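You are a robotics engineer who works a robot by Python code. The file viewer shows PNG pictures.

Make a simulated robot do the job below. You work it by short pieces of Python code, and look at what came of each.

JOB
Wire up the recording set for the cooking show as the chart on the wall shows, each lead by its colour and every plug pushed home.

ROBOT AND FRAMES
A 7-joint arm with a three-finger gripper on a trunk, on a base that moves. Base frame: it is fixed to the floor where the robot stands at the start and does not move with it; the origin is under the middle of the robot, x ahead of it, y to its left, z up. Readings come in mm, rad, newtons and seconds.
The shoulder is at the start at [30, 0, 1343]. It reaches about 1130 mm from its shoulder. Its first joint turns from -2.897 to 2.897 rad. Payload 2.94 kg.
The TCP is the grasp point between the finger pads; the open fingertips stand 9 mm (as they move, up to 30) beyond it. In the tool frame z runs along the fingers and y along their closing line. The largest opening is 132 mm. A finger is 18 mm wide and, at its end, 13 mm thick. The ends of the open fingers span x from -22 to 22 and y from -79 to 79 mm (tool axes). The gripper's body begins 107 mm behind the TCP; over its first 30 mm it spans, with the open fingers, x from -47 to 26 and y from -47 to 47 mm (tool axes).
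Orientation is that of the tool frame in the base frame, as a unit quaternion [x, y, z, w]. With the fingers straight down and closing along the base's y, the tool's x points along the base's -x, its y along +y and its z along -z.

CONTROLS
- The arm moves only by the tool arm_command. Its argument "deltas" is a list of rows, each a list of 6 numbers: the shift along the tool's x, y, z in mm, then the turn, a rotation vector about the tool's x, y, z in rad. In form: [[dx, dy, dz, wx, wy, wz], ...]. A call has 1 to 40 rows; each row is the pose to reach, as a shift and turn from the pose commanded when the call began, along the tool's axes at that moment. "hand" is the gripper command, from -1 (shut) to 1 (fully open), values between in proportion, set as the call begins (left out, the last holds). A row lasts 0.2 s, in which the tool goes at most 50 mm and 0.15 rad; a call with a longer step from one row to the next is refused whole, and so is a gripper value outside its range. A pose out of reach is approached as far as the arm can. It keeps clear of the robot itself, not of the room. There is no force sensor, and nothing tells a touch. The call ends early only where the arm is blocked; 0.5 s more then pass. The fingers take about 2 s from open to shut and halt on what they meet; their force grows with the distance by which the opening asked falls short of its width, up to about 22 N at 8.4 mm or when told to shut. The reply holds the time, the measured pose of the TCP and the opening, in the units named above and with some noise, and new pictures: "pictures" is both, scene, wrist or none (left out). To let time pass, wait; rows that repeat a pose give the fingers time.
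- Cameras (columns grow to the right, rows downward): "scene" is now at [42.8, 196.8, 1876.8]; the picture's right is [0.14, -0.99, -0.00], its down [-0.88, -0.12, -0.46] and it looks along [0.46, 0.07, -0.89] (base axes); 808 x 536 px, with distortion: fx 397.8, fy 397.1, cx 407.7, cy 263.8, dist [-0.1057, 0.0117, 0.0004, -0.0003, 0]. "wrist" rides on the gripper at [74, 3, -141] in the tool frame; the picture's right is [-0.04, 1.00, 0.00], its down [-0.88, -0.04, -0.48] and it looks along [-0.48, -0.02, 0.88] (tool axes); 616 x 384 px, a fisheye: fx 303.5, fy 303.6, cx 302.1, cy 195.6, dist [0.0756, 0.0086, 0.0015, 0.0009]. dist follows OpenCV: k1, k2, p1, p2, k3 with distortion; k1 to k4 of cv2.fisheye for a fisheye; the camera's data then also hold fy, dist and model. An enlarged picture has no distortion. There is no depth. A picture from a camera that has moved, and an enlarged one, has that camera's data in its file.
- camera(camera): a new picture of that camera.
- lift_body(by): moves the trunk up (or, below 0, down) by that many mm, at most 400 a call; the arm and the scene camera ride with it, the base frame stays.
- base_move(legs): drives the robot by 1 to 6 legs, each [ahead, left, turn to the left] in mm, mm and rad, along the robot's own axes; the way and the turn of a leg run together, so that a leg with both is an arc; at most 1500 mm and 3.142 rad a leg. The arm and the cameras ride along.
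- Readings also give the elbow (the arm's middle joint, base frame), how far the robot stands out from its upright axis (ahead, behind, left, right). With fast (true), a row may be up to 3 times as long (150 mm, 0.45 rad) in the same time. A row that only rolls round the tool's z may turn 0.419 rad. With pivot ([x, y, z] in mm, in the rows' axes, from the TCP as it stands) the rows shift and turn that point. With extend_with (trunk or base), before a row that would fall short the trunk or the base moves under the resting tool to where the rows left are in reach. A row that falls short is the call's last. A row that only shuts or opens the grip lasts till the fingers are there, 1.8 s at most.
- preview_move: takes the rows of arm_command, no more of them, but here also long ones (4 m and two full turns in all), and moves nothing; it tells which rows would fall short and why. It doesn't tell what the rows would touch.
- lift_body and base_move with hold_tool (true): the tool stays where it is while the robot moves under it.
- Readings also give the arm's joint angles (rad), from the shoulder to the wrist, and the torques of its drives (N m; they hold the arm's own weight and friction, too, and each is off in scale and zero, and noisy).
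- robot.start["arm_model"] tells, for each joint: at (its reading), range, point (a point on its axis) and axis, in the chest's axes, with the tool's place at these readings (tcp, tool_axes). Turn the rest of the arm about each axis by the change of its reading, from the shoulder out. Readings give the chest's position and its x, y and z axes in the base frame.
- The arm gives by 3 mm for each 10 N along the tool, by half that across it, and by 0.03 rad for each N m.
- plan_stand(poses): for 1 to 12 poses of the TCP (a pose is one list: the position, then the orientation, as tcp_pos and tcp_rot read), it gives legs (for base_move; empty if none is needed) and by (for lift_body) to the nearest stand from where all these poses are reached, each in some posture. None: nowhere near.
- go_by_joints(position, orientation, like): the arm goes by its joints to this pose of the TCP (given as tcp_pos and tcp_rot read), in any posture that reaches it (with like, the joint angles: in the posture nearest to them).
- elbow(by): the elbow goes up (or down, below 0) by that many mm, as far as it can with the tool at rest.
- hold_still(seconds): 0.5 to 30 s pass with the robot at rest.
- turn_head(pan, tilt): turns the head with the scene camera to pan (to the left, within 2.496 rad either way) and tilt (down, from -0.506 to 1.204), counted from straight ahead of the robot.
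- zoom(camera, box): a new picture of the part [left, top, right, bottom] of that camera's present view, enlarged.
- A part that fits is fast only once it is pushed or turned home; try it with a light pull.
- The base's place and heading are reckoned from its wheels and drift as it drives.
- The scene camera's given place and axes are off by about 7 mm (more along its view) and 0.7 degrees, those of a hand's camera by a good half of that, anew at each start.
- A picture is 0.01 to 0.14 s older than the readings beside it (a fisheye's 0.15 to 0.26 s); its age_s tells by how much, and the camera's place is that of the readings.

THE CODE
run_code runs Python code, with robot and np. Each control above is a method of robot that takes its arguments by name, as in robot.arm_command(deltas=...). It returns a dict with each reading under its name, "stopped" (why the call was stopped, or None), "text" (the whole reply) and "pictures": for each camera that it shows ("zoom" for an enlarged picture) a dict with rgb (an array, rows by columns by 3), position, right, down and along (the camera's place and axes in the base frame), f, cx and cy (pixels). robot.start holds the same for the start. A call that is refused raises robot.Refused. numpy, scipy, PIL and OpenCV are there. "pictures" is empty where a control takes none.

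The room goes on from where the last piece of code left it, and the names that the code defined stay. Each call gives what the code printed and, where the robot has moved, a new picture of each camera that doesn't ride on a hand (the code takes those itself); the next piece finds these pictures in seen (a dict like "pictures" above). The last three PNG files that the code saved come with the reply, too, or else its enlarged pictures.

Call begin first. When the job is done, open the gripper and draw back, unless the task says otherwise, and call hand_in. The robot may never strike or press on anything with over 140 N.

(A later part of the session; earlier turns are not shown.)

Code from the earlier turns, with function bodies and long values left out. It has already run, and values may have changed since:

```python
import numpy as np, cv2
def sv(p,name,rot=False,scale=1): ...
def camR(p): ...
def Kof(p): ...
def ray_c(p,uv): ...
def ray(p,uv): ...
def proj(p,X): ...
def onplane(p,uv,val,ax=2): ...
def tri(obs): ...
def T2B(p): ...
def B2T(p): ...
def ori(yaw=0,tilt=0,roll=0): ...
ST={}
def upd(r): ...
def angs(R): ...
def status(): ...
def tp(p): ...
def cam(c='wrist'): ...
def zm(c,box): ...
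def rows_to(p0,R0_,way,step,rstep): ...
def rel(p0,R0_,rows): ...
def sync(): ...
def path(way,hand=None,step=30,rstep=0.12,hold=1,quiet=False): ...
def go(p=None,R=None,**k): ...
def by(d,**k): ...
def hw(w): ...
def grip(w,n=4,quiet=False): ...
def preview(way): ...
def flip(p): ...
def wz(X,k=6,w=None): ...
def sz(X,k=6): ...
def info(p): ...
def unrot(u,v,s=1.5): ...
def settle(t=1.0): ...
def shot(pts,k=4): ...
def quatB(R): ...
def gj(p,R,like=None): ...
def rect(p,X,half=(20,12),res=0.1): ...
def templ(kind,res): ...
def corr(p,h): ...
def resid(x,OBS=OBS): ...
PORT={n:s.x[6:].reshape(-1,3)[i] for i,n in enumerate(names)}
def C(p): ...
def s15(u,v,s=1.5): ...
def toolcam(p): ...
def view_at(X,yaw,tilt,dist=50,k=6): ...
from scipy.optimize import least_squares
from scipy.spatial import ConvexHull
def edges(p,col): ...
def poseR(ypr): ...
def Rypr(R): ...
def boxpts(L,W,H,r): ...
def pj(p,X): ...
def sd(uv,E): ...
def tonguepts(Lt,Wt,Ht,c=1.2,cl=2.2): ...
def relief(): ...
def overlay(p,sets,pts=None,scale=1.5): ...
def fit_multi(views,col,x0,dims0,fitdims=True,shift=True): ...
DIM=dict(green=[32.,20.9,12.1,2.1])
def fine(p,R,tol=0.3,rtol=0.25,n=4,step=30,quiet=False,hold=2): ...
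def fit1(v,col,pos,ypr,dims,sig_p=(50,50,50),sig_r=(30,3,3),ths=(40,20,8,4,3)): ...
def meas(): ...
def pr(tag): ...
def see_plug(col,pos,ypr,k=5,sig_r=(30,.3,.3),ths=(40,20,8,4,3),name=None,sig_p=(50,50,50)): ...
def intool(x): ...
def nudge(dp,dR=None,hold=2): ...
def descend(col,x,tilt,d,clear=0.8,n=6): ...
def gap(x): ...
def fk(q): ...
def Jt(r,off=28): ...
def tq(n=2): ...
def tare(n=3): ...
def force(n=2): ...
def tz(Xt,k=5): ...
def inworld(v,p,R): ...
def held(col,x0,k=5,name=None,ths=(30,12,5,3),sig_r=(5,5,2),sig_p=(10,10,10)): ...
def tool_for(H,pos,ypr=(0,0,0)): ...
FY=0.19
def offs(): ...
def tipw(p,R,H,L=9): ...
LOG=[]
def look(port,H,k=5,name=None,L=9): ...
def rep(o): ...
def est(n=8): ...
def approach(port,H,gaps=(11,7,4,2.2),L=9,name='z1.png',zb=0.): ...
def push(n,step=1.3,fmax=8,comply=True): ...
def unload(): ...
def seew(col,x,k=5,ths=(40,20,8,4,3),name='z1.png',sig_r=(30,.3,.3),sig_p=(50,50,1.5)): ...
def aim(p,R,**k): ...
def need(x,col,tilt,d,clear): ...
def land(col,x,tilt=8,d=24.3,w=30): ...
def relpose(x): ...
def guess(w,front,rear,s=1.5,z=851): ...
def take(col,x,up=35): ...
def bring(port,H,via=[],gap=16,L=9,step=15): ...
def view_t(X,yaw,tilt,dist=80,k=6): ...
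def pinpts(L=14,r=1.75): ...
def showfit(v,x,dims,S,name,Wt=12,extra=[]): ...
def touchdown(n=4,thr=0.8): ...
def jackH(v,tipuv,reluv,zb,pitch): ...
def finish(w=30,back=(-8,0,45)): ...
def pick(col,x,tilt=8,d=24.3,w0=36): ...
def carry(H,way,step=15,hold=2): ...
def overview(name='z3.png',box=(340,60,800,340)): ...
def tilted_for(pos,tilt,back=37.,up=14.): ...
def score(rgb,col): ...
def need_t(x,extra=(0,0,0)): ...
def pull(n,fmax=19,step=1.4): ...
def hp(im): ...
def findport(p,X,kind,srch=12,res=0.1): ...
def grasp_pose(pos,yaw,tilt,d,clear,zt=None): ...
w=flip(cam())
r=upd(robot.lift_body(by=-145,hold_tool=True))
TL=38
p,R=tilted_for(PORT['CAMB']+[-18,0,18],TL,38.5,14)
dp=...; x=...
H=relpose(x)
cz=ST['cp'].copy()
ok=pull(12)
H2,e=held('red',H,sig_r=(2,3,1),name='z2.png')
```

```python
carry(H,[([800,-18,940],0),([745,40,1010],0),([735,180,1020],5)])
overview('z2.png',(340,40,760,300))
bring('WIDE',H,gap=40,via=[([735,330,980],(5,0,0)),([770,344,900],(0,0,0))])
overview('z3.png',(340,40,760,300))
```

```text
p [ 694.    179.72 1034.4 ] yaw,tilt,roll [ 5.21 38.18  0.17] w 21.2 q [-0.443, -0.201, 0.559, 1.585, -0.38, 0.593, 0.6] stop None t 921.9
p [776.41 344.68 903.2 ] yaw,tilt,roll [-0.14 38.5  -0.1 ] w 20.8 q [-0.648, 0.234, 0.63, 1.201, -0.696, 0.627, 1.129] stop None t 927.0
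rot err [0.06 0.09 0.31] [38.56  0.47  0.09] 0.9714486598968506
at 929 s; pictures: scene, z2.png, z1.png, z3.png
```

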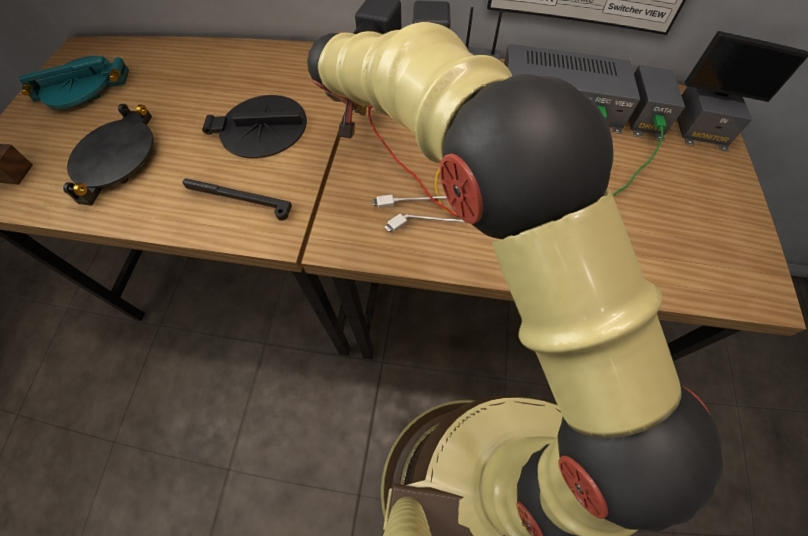

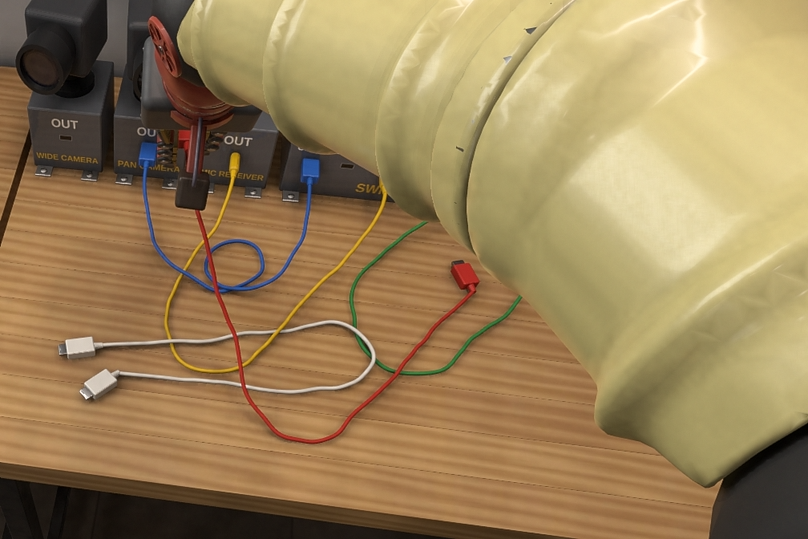

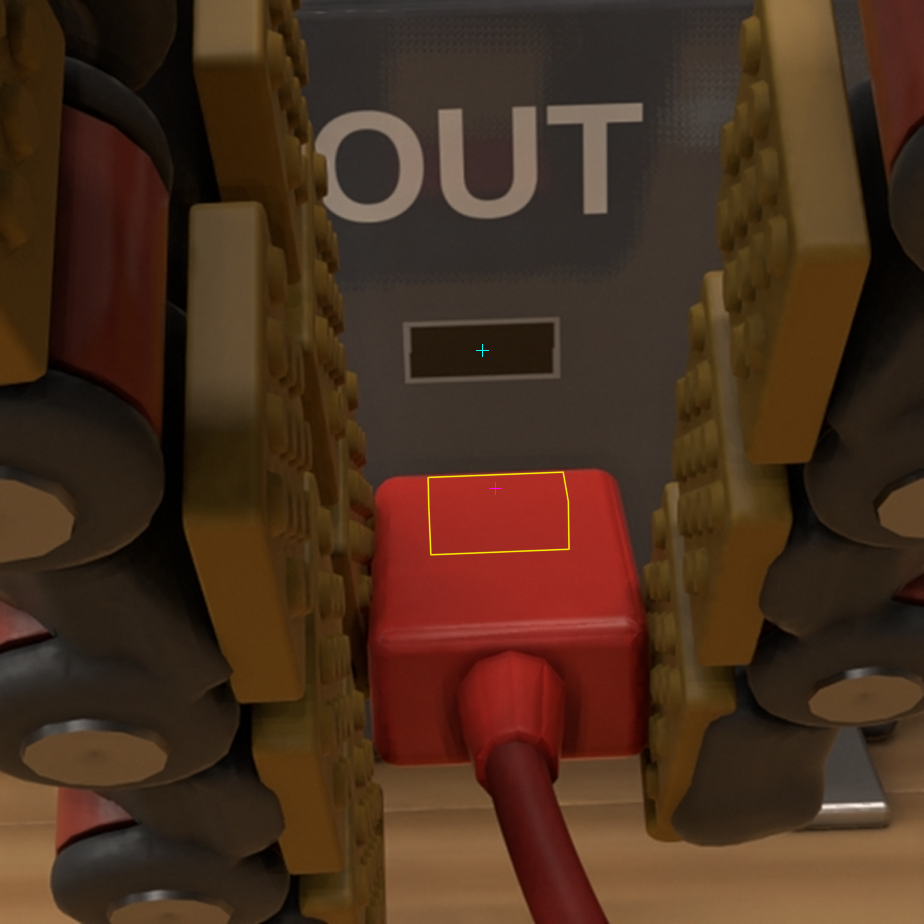

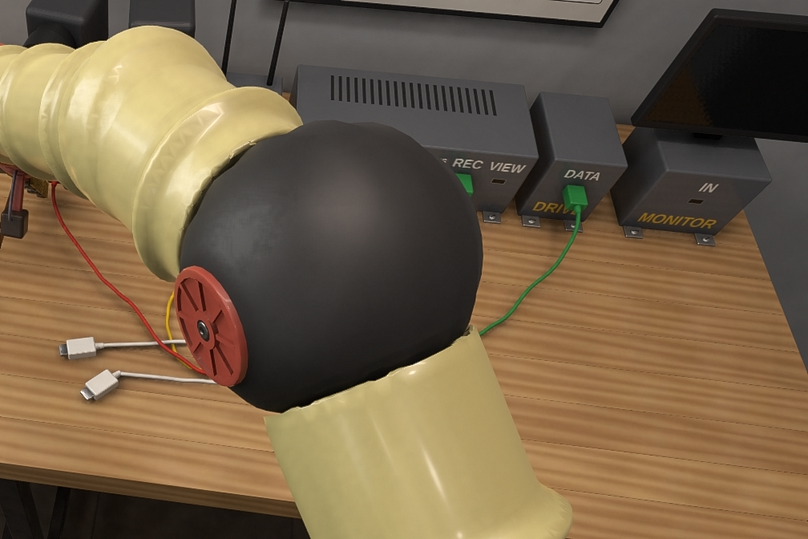

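```python
tare()
for g in (32,25,20):
    d=est(); nudge(np.array([d[0]-g,d[1]*.8,d[2]*.8])); o=look('WIDE',H,name='z1.png'); print(est(),o['s'],force(1))
approach('WIDE',H,gaps=(14,9,5,2.5))
ST['u0']=ST['cp'][0]; ST['F']=np.zeros(3); ST['g0']=est()[0]
push(5,fmax=6)
o=look('WIDE',H,name='z1.png'); print(o['P']-o['tip'],o['s'])
```

```text
[31.89 -0.4  -0.05] 0.9728328585624695 [ 0.39 -0.03 -0.58]
[25.34  0.08 -0.65] 0.966952919960022 [ 0.41 -0.03 -0.44]
[20.6  -0.37  0.96] 0.9452897310256958 [ 0.93 -0.09 -1.11]
gap,left,up [13.62 -0.21 -0.09] s -0.98 [ 0.42 38.36 -0.17]
gap,left,up [ 8.82 -0.67 -0.22] s -0.98 [ 0.43 38.3  -0.23]
gap,left,up [5.   0.06 0.1 ] s -0.98 [ 0.37 38.4  -0.2 ]
gap,left,up [2.66 0.9  0.26] s -0.98 [ 0.35 38.38 -0.23]
 fix [ 2.59 -0.04  0.4 ] s -0.98
adv 1.3 F [-0.05  0.   -0.05] read-cp [ 1.49 -1.8  -0.81] [ 0.41 38.26 -0.26] w 20.8
adv 2.6 F [-0.19 -0.06  0.46] read-cp [ 1.43 -1.76 -1.11] [ 0.34 38.53 -0.15] w 20.8
adv 3.9 F [-1.43  0.02  0.21] read-cp [ 0.31 -0.47 -0.41] [ 0.45 38.27 -0.16] w 20.8
adv 5.2 F [-2.73 -0.13  0.34] read-cp [ 0.86 -2.31 -0.61] [ 0.45 38.27 -0.16] w 20.8
adv 6.5 F [-4.32 -0.39  0.63] read-cp [-0.12 -2.69  0.39] [ 0.45 38.27 -0.16] w 20.8
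[-2.77 -0.17 -0.13] -0.9729522466659546
at 947 s; pictures: scene, z1.png
```

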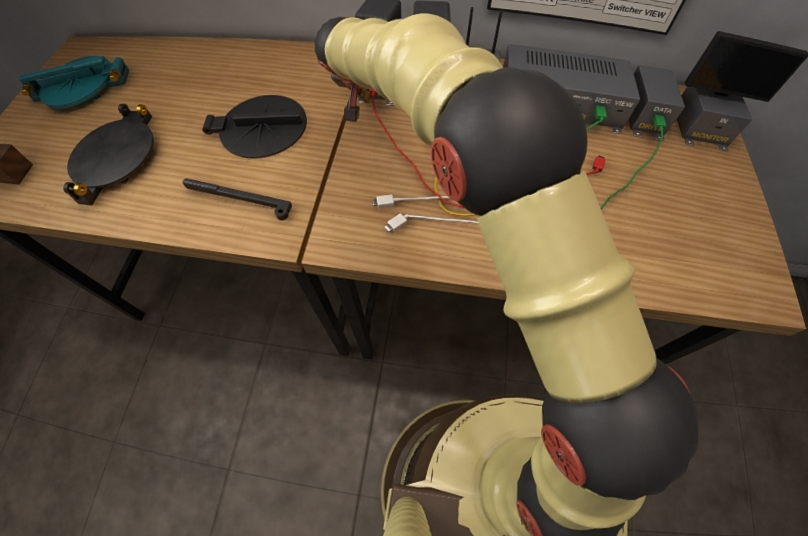

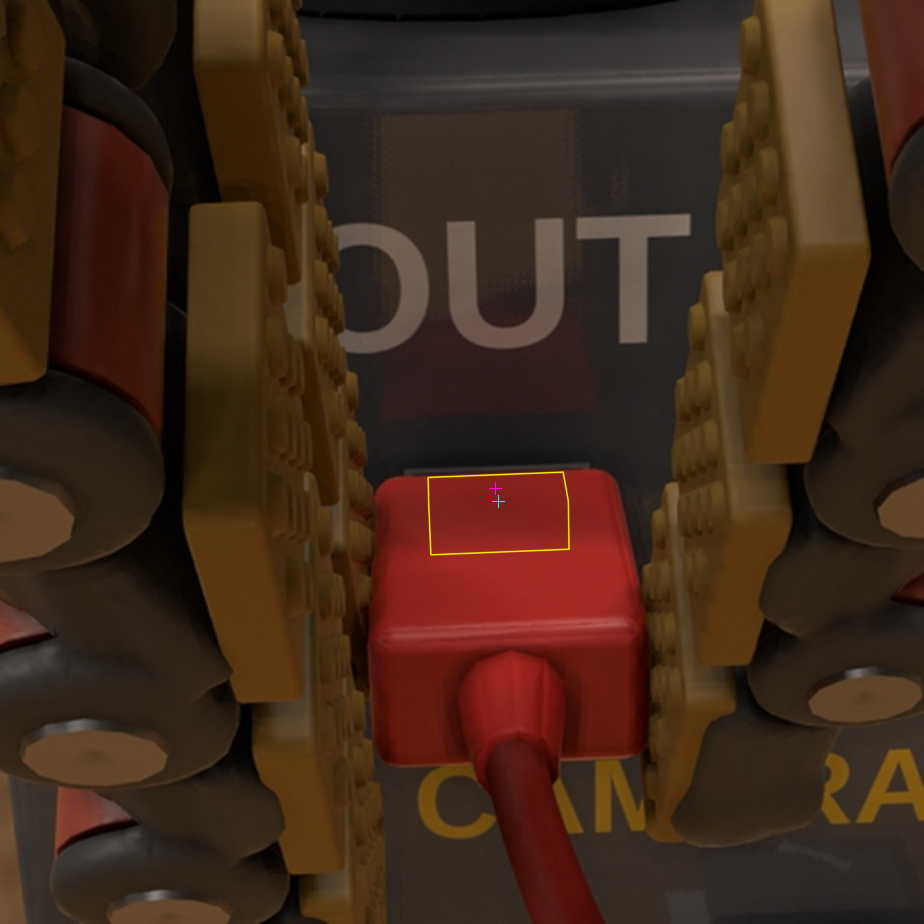

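```python
push(13,fmax=18)
o=look('WIDE',H); print(o['P']-o['tip'],o['s'])
if ST['cp'][0]-ST['u0']>16:
    finish(32,(-50,0,35))
    go([720,344,970],ori(0,20),hand=hw(60),step=15,hold=2)
    go([740,310,950],ori(30,15),step=15,hold=2); settle(.5)
    z=wz(PORT['WIDE']+[-10,0,0],6); sv(z,'z2.png',scale=1.5)
    path([([680,250,1020],ori(10,10)),([670,-60,1020],ori(-20,8)),([680,-140,950],ori(-20,8))],hand=hw(55),hold=2); settle(.5)
    w=flip(cam()); sv(w,'w.png',scale=1.5)
```

```text
adv 7.8 F [-7.26 -0.87  1.07] read-cp [-1.08 -2.55  0.49] [ 0.27 38.15 -0.32] w 20.8
adv 9.1 F [-9.7  -1.95  1.28] read-cp [-2.48 -1.61  0.39] [ 0.27 38.15 -0.32] w 20.8
adv 10.4 F [-10.66  -1.79   1.14] read-cp [-2.29 -1.32  0.19] [ 0.4  38.01 -0.24] w 20.8
adv 11.7 F [-12.62  -2.28   1.21] read-cp [-3.37 -1.27  0.29] [ 0.12 38.   -0.38] w 21.0
adv 13.0 F [-9.81 -1.86  0.91] read-cp [-1.45 -0.82 -1.31] [ 0.12 38.   -0.38] w 21.1
adv 14.3 F [-9.42 -1.73 -0.66] read-cp [-2.4  -1.1   0.09] [ 0.37 37.89 -0.33] w 20.9
adv 15.6 F [-11.1   -1.95   1.  ] read-cp [-2.36 -2.    0.89] [ 0.41 38.15 -0.25] w 21.6
adv 16.9 F [-15.98  -2.99   1.82] read-cp [-3.54 -1.93  0.89] [ 0.26 38.   -0.31] w 21.6
adv 18.2 F [-19.04  -1.48   1.77] read-cp [-4.77 -1.75  0.89] [ 0.37 37.89 -0.33] w 20.9
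[-9.36 -0.06 -0.07] -0.9793349504470825
unloaded [-0.66  0.69 -0.7 ] adv 11.8
light pull [ 4.89  1.66 -0.74] after 1.0 mm
unloaded [-0.04  0.72  0.26] adv 12.5
p [774.39 343.38 939.4 ] yaw,tilt,roll [ 0.45 38.27 -0.16] w 32.1 q [-0.648, 0.218, 0.586, 1.199, -0.639, 0.674, 1.051] stop None t 965.8
p [722.7  343.35 970.6 ] yaw,tilt,roll [ 0.1  20.38 -0.01] w 60.2 q [-0.628, 0.279, 0.435, 1.143, -0.244, 1.002, 0.731] stop None t 967.5
p [740.96 307.76 949.8 ] yaw,tilt,roll [29.93 15.09 -0.16] w 60.2 q [-0.497, 0.307, 0.422, 1.147, 0.005, 0.995, -0.028] stop None t 969.2
p [ 678.22 -141.05  950.3 ] yaw,tilt,roll [-20.42   8.15   0.12] w 55.4 q [0.162, 0.023, 0.492, 1.461, -0.028, 1.023, 0.204] stop None t 974.2
at 975 s; pictures: scene, z2.png, w.png
```

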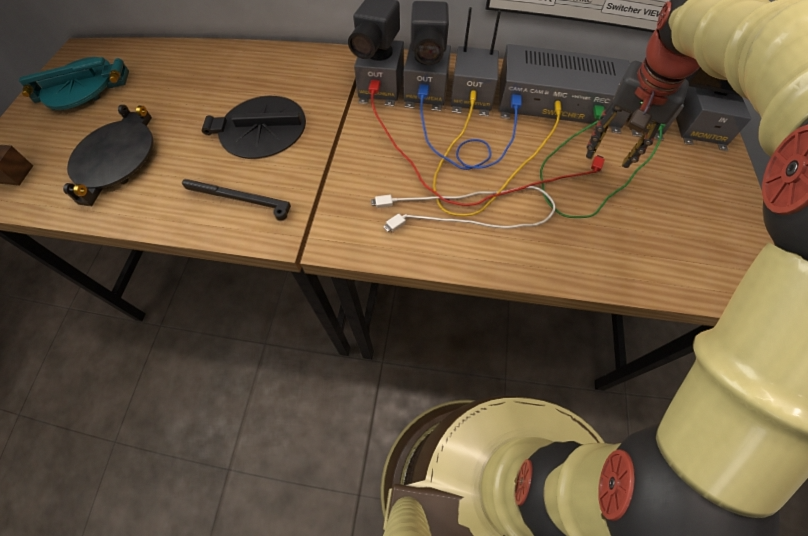

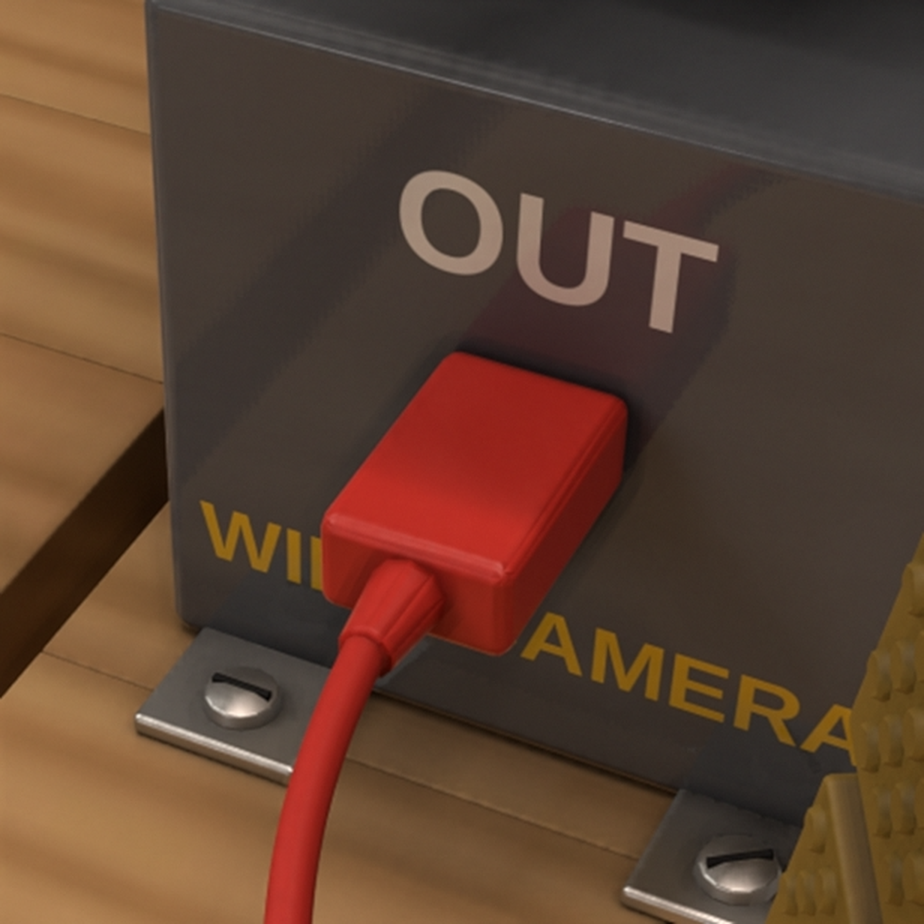

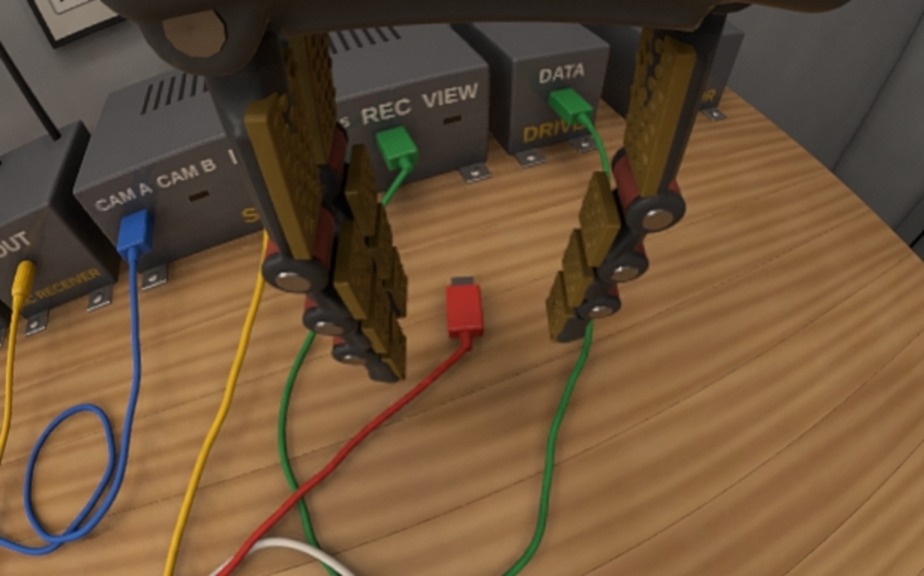

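```python
ST['abs']=0
x=guess(w,(463,285),(465,330)); print(x)
x,e=seew('red',x); print(x,e)
x=pick('red',x,w0=34)
H=take('red',x); H[1]=-0.7; H[3]=-0.15
```

```text
[ 750.48 -163.44  845.    -20.23    0.      0.  ]
[ 753.05 -163.41  844.36  -18.8    -0.     -0.  ] 0.18309820123116222
p [ 727.39 -154.91  908.3 ] yaw,tilt,roll [-18.81   7.93  -0.01] w 34.2 q [0.171, 0.164, 0.494, 1.36, -0.024, 0.983, 0.168] stop None t 976.8
[ 753.42 -164.12  844.7   -18.8     0.02    0.05] 0.27023769879460074
 need [ -0.16  -1.29 -14.34] e 0.37 yaw -19.0 [-18.93   7.88   0.01]
 need [-0.4   0.07 -4.44] e 0.67 yaw -19.0 [-18.47   7.72  -0.18]
 need [ 0.23  0.44 -1.78] F [0.07 0.08 0.12]
 need [-0.59 -0.06 -0.05] F [-0.28  0.09  0.3 ]
 down F [ 1.03 -0.09  2.29]
before [ 24.61   0.06 -31.14  -0.66  -7.73  -0.03]
p [ 725.06 -152.46  905.9 ] yaw,tilt,roll [-18.48   7.59  -0.16] w 20.9 q [0.171, 0.161, 0.496, 1.367, -0.024, 0.981, 0.162] stop None t 989.2
free fit [ 26.47  -0.57 -32.63   0.6   -6.99   0.75] 1.1353171072321728
tied fit [ 26.28  -0.62 -32.43   0.59  -7.72   0.05] 1.2253487299438661
at 990 s; pictures: scene, z1.png, z2.png
```

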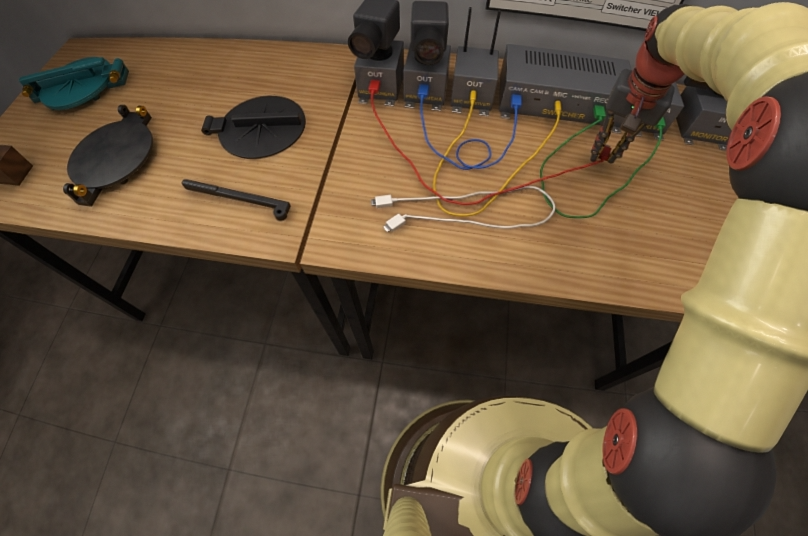

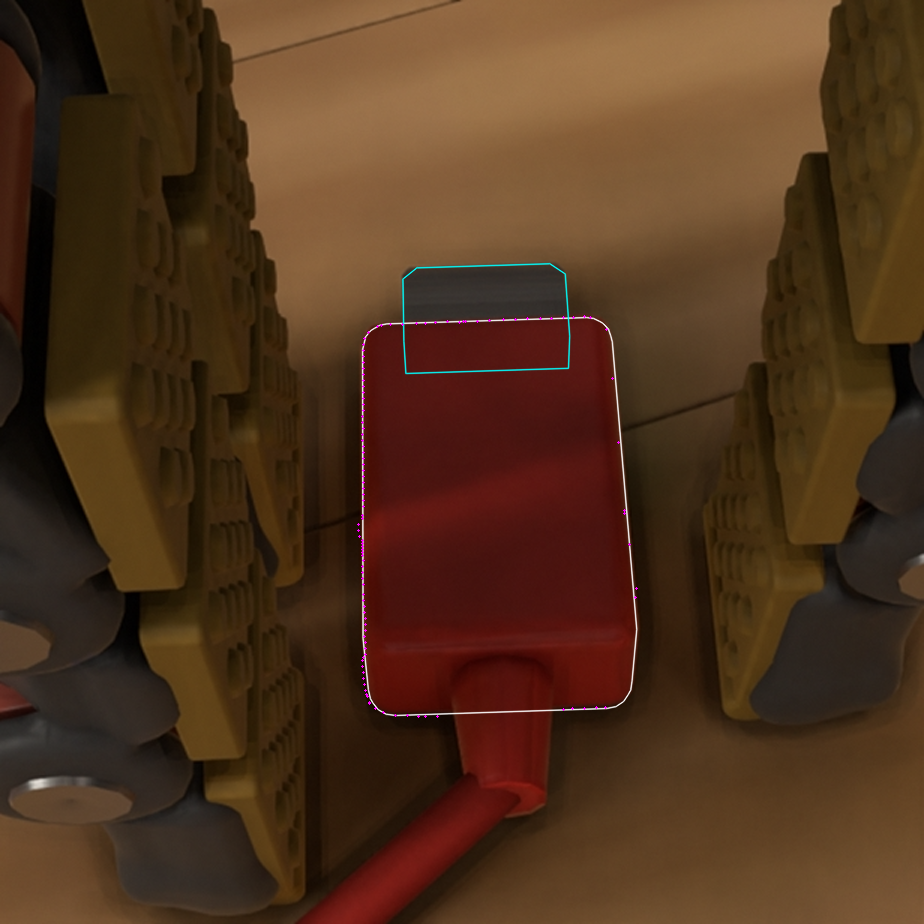

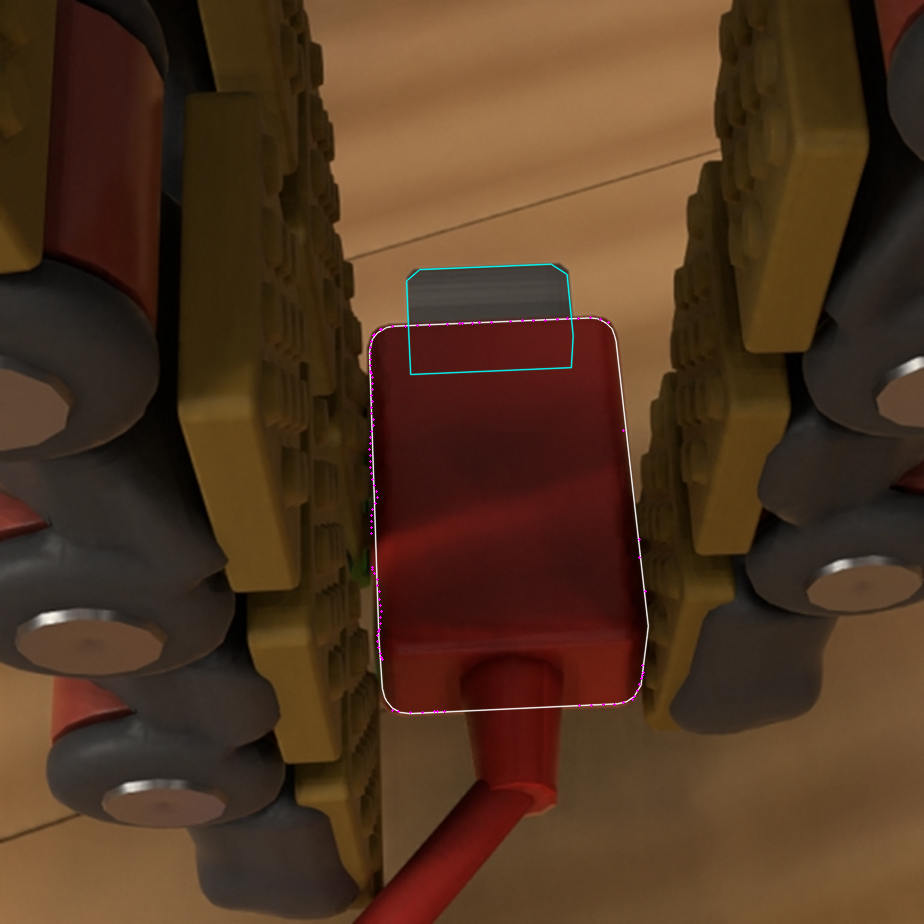

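```python
H[0]=25.9; H[2]=-31.8
bring('CAMB',H,via=[([765,-130,970],(-20,0,0)),([790,-30,960],(-5,0,0)),([815,-18,905],(0,0,0))])
overview('z3.png',(340,40,760,300))
approach('CAMB',H,gaps=(12,9.5,7,4.5,2.5),zb=-0.3)
ST['u0']=ST['cp'][0]; ST['F']=np.zeros(3); ST['g0']=est()[0]
push(5,fmax=6)
o=look('CAMB',H,name='z1.png'); print(o['P']-o['tip'],o['s'])
```

```text
p [809.66 -20.31 917.8 ] yaw,tilt,roll [0.41 7.97 0.04] w 20.8 q [-0.031, 0.363, 0.403, 1.148, -0.003, 1.084, 0.024] stop None t 994.9
rot err [-0.09  0.25 -0.03] [15.02  2.04 -0.15] 0.9566680788993835
gap,left,up [12.39 -0.35  0.64] s 0.96 [ 0.4   7.92 -0.03]
gap,left,up [9.47 0.41 0.03] s 0.94 [ 0.36  7.95 -0.05]
gap,left,up [ 7.05 -0.62  0.18] s 0.94 [ 0.35  7.93 -0.06]
gap,left,up [4.79 0.24 0.97] s -0.98 [ 0.39  7.93 -0.06]
gap,left,up [ 2.43 -0.71 -0.01] s -0.98 [ 0.37  7.98 -0.  ]
 fix [ 2.5   0.48 -0.72] s -0.98
 fix [ 2.17 -0.34  0.17] s -0.98
adv 1.3 F [ 0.06  0.08 -0.29] read-cp [ 0.79 -0.2   0.  ] [0.41 7.97 0.04] w 21.1
adv 2.6 F [ 0.08 -0.04 -0.08] read-cp [-0.59 -0.08  0.2 ] [0.41 7.97 0.04] w 21.1
adv 3.9 F [-0.9   0.56 -1.07] read-cp [ 0.71 -1.77  0.2 ] [ 0.62  7.83 -0.19] w 21.1
adv 5.2 F [-3.78  0.65 -0.95] read-cp [-0.27 -1.73  0.3 ] [ 0.5   7.71 -0.17] w 21.1
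adv 6.5 F [-4.38  0.89 -0.91] read-cp [-1.35 -1.17  0.8 ] [ 0.51  7.49 -0.03] w 21.1
[-2.11  0.72  0.2 ] -0.9746804237365723
at 1012 s; pictures: scene, z3.png, z1.png
```

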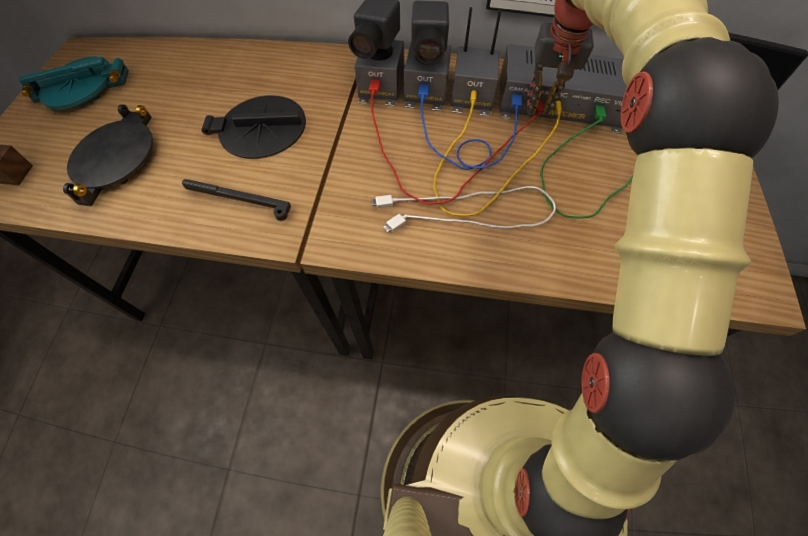

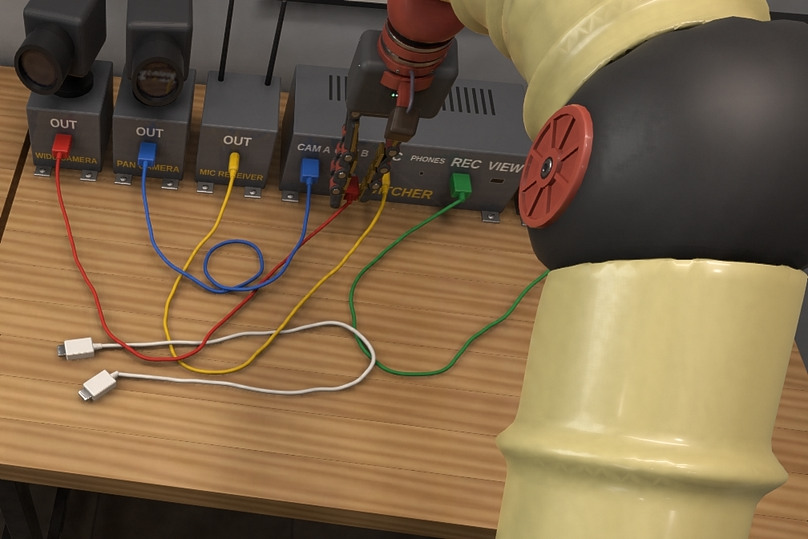

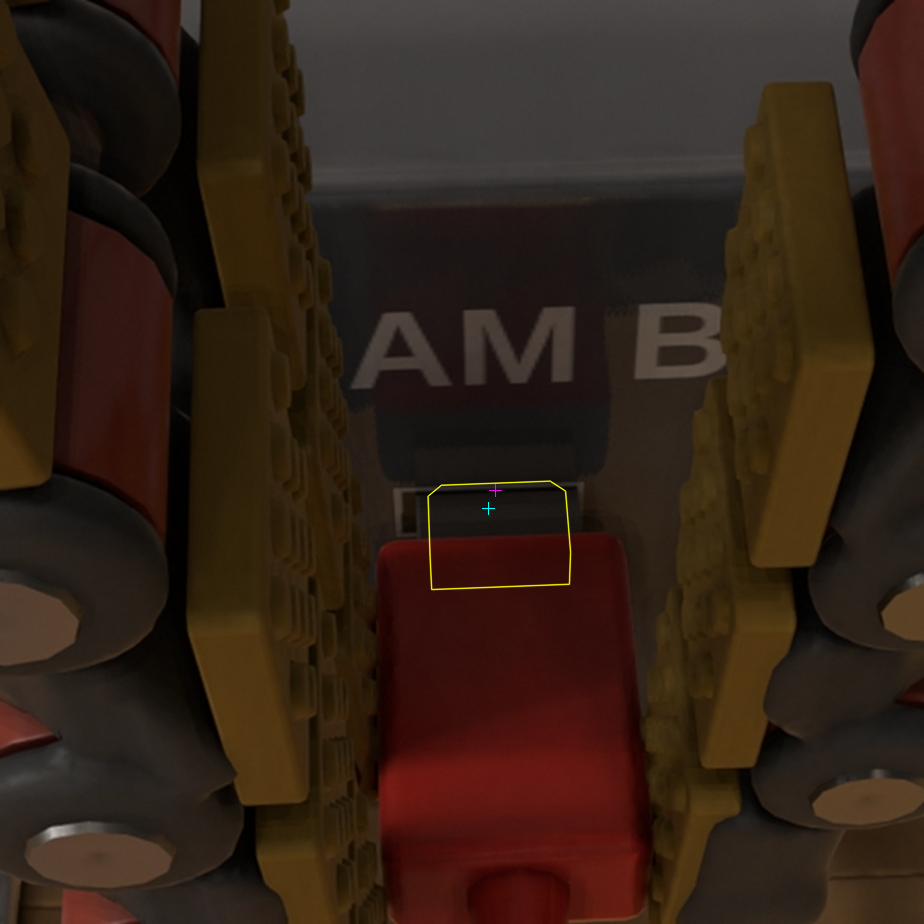

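```python
push(13,fmax=18)
o=look('CAMB',H); print(o['P']-o['tip'],o['s'])
if ST['cp'][0]-ST['u0']>16:
    finish(28)
    go([770,25,965],ori(-40,10),hand=hw(60),hold=2); settle(.5)
    z=wz(PORT['CAMB']+[-10,0,0],5); sv(z,'z2.png',scale=1.5)
    go([680,60,1020],ori(0,8),hold=1)
    r=upd(robot.lift_body(by=140,hold_tool=True)); settle(); sync()
    path([([600,200,1000],ori(70,8)),([550,240,960],ori(105,8))],hand=hw(55),hold=2); settle(.5)
    w=flip(cam()); sv(w,'w.png',scale=1.5)
```

```text
adv 7.8 F [-6.7   2.23 -0.43] read-cp [-0.77 -2.4   0.3 ] [0.51 7.51 0.08] w 21.1
adv 9.1 F [-9.37  2.83  0.27] read-cp [-0.46 -1.33  1.4 ] [0.51 7.39 0.1 ] w 21.1
adv 10.4 F [-11.53   2.25   0.36] read-cp [-2.34 -0.06  1.4 ] [0.51 7.28 0.11] w 21.1
adv 11.7 F [-13.42   1.99   0.54] read-cp [-2.09 -1.64  0.  ] [0.52 7.17 0.12] w 21.1
adv 13.0 F [-9.83  1.66 -0.7 ] read-cp [-1.75 -0.67  0.6 ] [ 0.51  7.27 -0.01] w 21.1
adv 14.3 F [-10.83   1.98  -0.42] read-cp [-2.85 -0.71  0.6 ] [ 0.5   7.25 -0.12] w 21.1
adv 15.6 F [-11.64   1.91  -0.66] read-cp [-2.36 -2.33  0.4 ] [0.39 7.15 0.01] w 21.1
adv 16.9 F [-18.38   1.6    0.24] read-cp [-3.44 -2.27  0.6 ] [0.51 7.04 0.02] w 21.1
[-10.36   0.25   1.56] -0.9794824719429016
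unloaded [2.44 1.18 1.4 ] adv 12.1
light pull [2.66 1.46 2.24] after 1.0 mm
unloaded [ 3.54  0.6  -0.26] adv 13.2
p [828.28 -18.42 960.  ] yaw,tilt,roll [ 0.38  7.82 -0.17] w 28.2 q [-0.033, 0.421, 0.332, 1.051, -0.003, 1.197, 0.024] stop None t 1039.8
p [769.16  25.02 966.3 ] yaw,tilt,roll [-40.14   9.93  -0.02] w 60.3 q [-0.148, 0.269, 0.391, 1.203, -0.141, 1.162, 0.897] stop None t 1041.6
p [ 680.5    60.15 1019.7 ] yaw,tilt,roll [-0.32  8.03 -0.38] w 60.3 q [-0.185, 0.03, 0.401, 1.4, -0.033, 1.169, 0.199] stop None t 1043.9
p [547.54 240.4  960.4 ] yaw,tilt,roll [105.56   8.38   0.1 ] w 55.0 q [-0.487, 0.037, 0.586, 1.648, 0.194, 0.846, -1.484] stop None t 1051.4
at 1052 s; pictures: scene, z2.png, w.png
```

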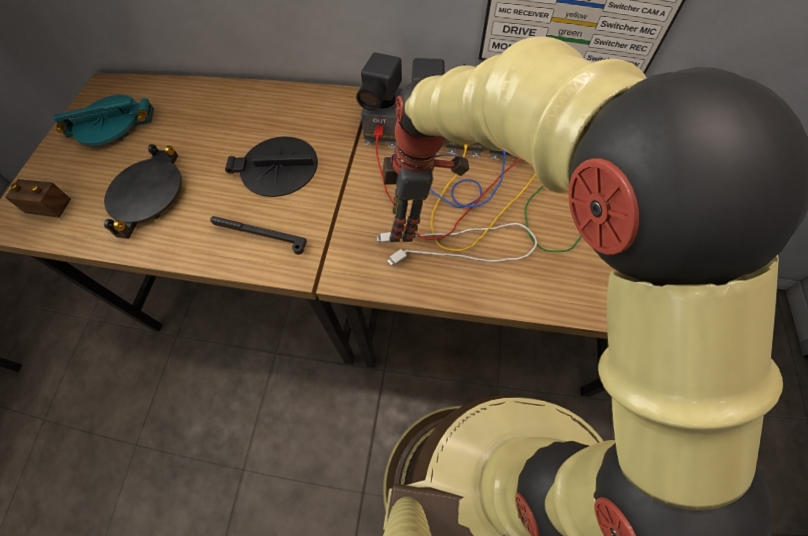

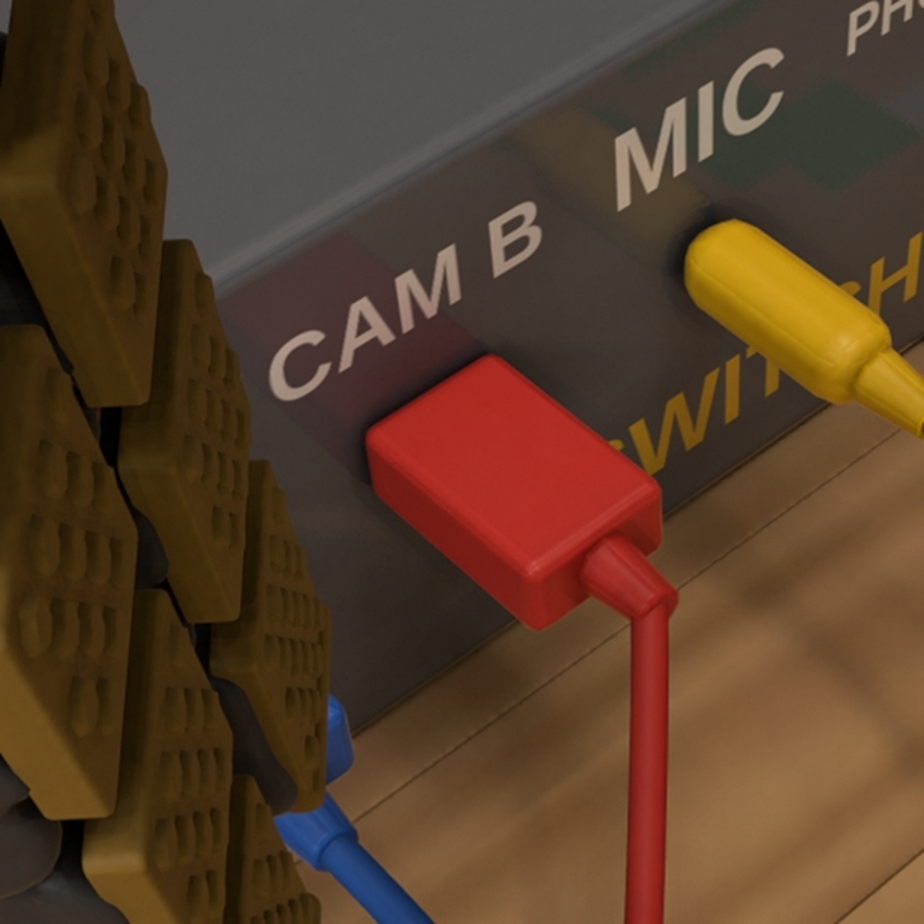

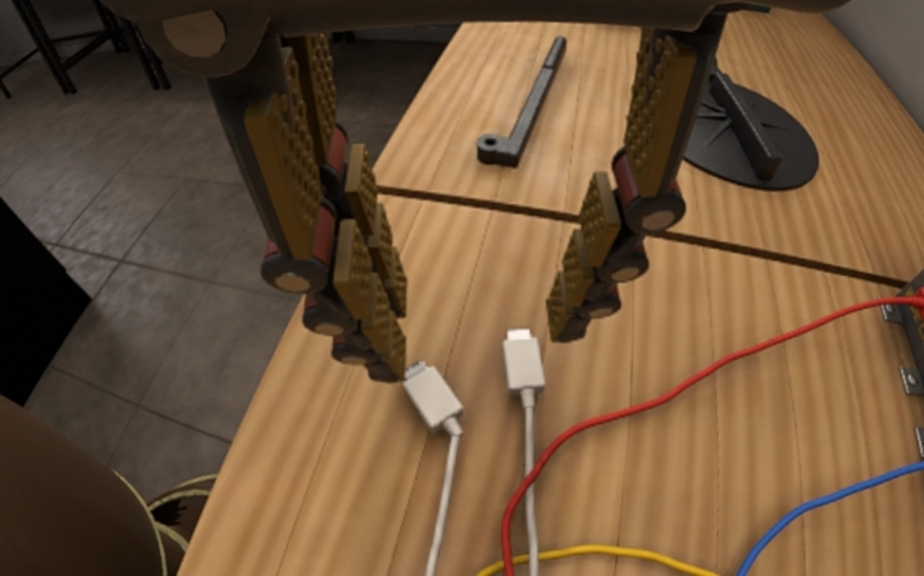

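```python
DIM['white']=[31.9,20.8,12.15,2.1]
x=guess(w,(420,373),(445,414)); print(x)
p,R=grasp_pose(x[:3],x[3],8,24.3,45); aim(p,R,hand=hw(36),hold=3); settle(.5)
x,e=seew('white',x); print(x,e)
im=ST['q']['rgb']; sc=score(im,'white'); sv(np.dstack([(sc>0)*255]*3).astype(np.uint8),'m.png')
```

```text
[511.69 252.39 845.   134.09   0.     0.  ]
p [531.54 231.29 918.1 ] yaw,tilt,roll [133.95   7.8   -0.03] w 36.4 q [-0.492, 0.068, 0.635, 1.651, 0.18, 0.826, -1.974] stop None t 1053.6
[506.86 255.19 847.14 137.12   0.16  -0.16] 1.5763383172738372
at 1054 s; pictures: scene, z1.png, m.png
```

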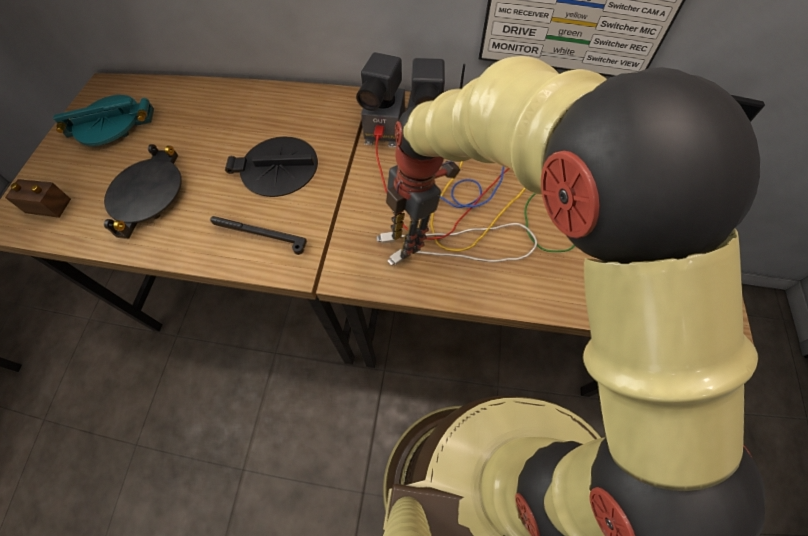

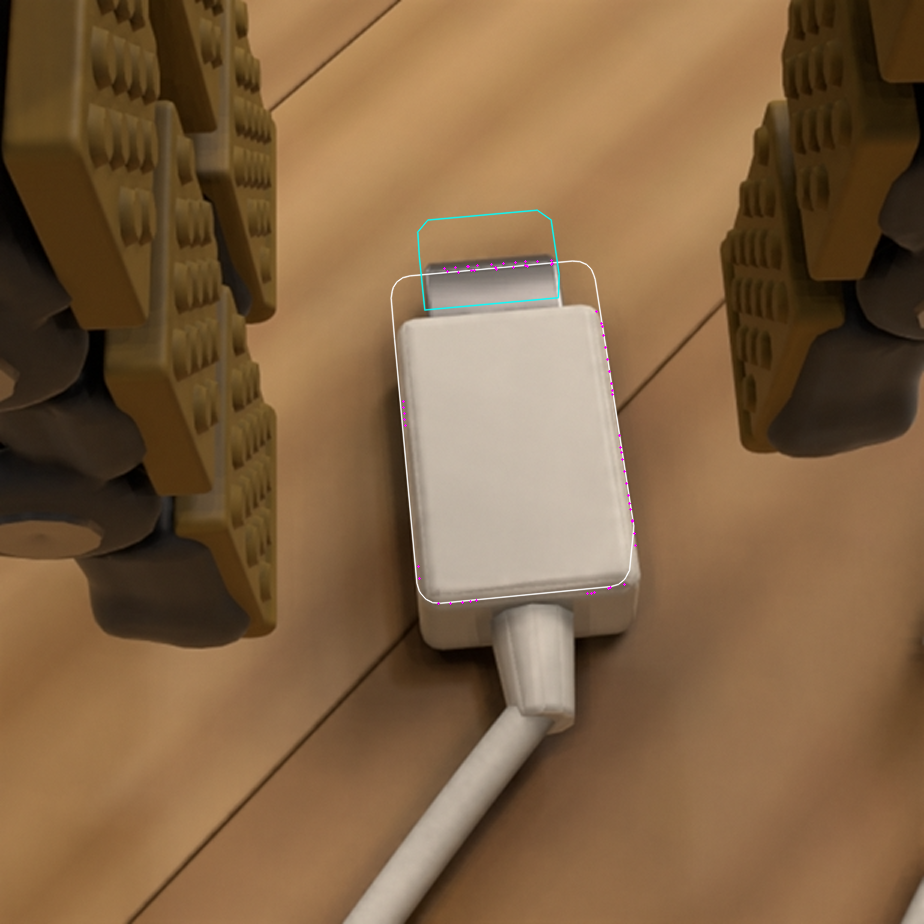

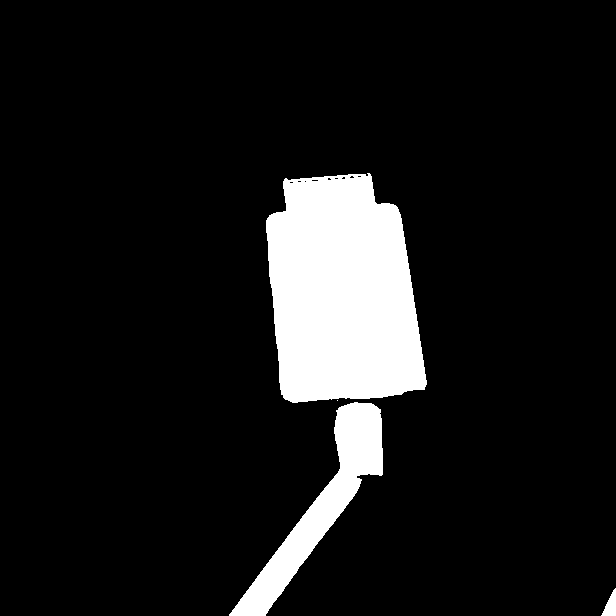

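```python
from scipy.ndimage import map_coordinates
def fitg(v,pos,ypr,dims,sig_p=(50,50,50),sig_r=(30,3,3),ths=(14,8,4,3)):
    im=cv2.GaussianBlur(v['rgb'].astype(np.float32),(0,0),0.8)[...,2]; im=np.sqrt(im+10)
    x0=np.r_[pos,ypr].astype(float); x=x0.copy(); B=boxpts(*dims); RL0=relief()-[dims[0],0,0]; sg=np.r_[sig_p,sig_r]
    for th in ths:
        R=poseR(x[3:]); uv=pj(v,B@R.T+x[:3]); h=ConvexHull(uv); V=uv[h.vertices]; P=[];N=[]
        for a,b in zip(V,np.roll(V,-1,0)):
            L=np.linalg.norm(b-a); n=np.array([b[1]-a[1],a[0]-b[0]])/L
            if n@(a-V.mean(0))<0: n=-n
            for t in (np.arange(max(1,int(L/2)))+.5)/max(1,int(L/2)): P.append(a+(b-a)*t); N.append(n)
        P=np.array(P); N=np.array(N); k=sd(pj(v,RL0@R.T+x[:3]),P)>4; P=P[k]; N=N[k]
        ts=np.arange(-th,th+.01,.25); Q=P[:,None]+N[:,None]*ts[None,:,None]
        prof=map_coordinates(im,[Q[...,1],Q[...,0]],order=1,mode='nearest'); g=-(prof[:,4:]-prof[:,:-4]); j=g.argmax(1); gm=g.max(1)
        S=(P+N*ts[2:-2][j][:,None])[gm>0.3]
        f=lambda x: np.r_[sd(pj(v,B@poseR(x[3:]).T+x[:3]),S),np.repeat((x-x0)/sg*0.5,36)]
        s=least_squares(f,x,loss='soft_l1',f_scale=0.5); x=s.x
    return x,np.std(s.fun[:len(S)]),S
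_fit1=fit1
def fit1(v,col,pos,ypr,dims,sig_p=(50,50,50),sig_r=(30,3,3),ths=(40,20,8,4,3)):
    if col=='white': return fitg(v,pos,ypr,dims,sig_p,sig_r,ths=(20,12,6,3,3))
    return _fit1(v,col,pos,ypr,dims,sig_p,sig_r,ths)
a=onplane(ST['q'],s15(497,314),850.5); x=np.r_[a[:2],845,138,0,0]
x,e=seew('white',x); print(x,e)
```

```text
[510.24 252.14 846.16 136.9   -0.09   0.17] 0.4364720833998126
at 1054 s; pictures: z1.png
```

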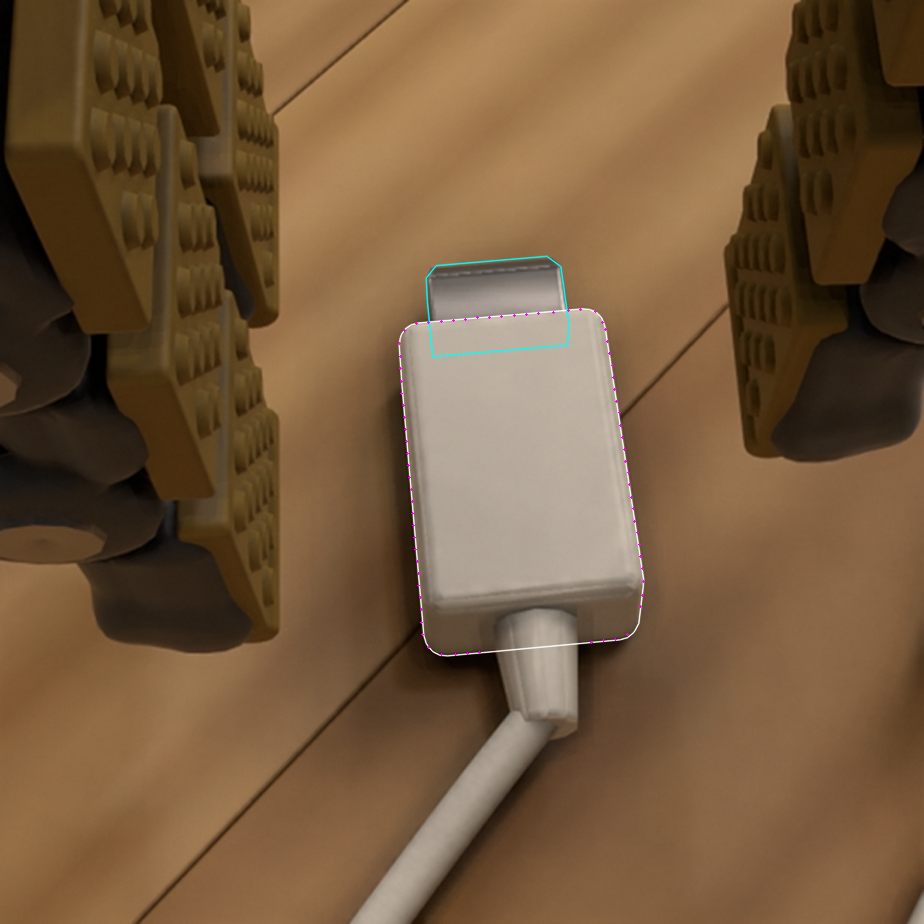

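```python
x=pick('white',x)
H=take('white',x)
```

```text
p [529.54 232.44 907.8 ] yaw,tilt,roll [136.92   7.9   -0.2 ] w 36.4 q [-0.494, 0.08, 0.646, 1.648, 0.183, 0.813, -2.028] stop None t 1055.0
[510.73 253.54 846.5  136.8   -0.13  -0.01] 0.4392751426104944
 need [  0.02   1.54 -13.  ] e 0.50 yaw 136.9 [136.82   7.97  -0.19]
 need [-0.26  0.08 -6.33] e 0.49 yaw 136.8 [136.85   8.01  -0.11]
 need [-0.13  1.12 -1.74] F [-0.03  0.04 -0.04]
 need [ 0.25 -0.26 -0.02] F [0.02 0.02 0.05]
 down F [ 0.03  0.14 -0.05]
 down F [-0.22  0.12  0.36]
 down F [-1.25  0.62  4.5 ]
before [ 24.7    0.18 -29.78   0.03  -8.25  -0.15]
p [532.66 233.61 905.3 ] yaw,tilt,roll [136.9    8.    -0.53] w 21.1 q [-0.494, 0.084, 0.646, 1.642, 0.188, 0.808, -2.03] stop None t 1069.5
free fit [ 25.52  -0.65 -30.04  -0.41  -8.04  -0.2 ] 1.020593522975207
tied fit [ 25.48  -0.64 -30.02  -0.37  -8.25  -0.15] 1.0379521406567385
at 1070 s; pictures: scene, z1.png, z2.png
```

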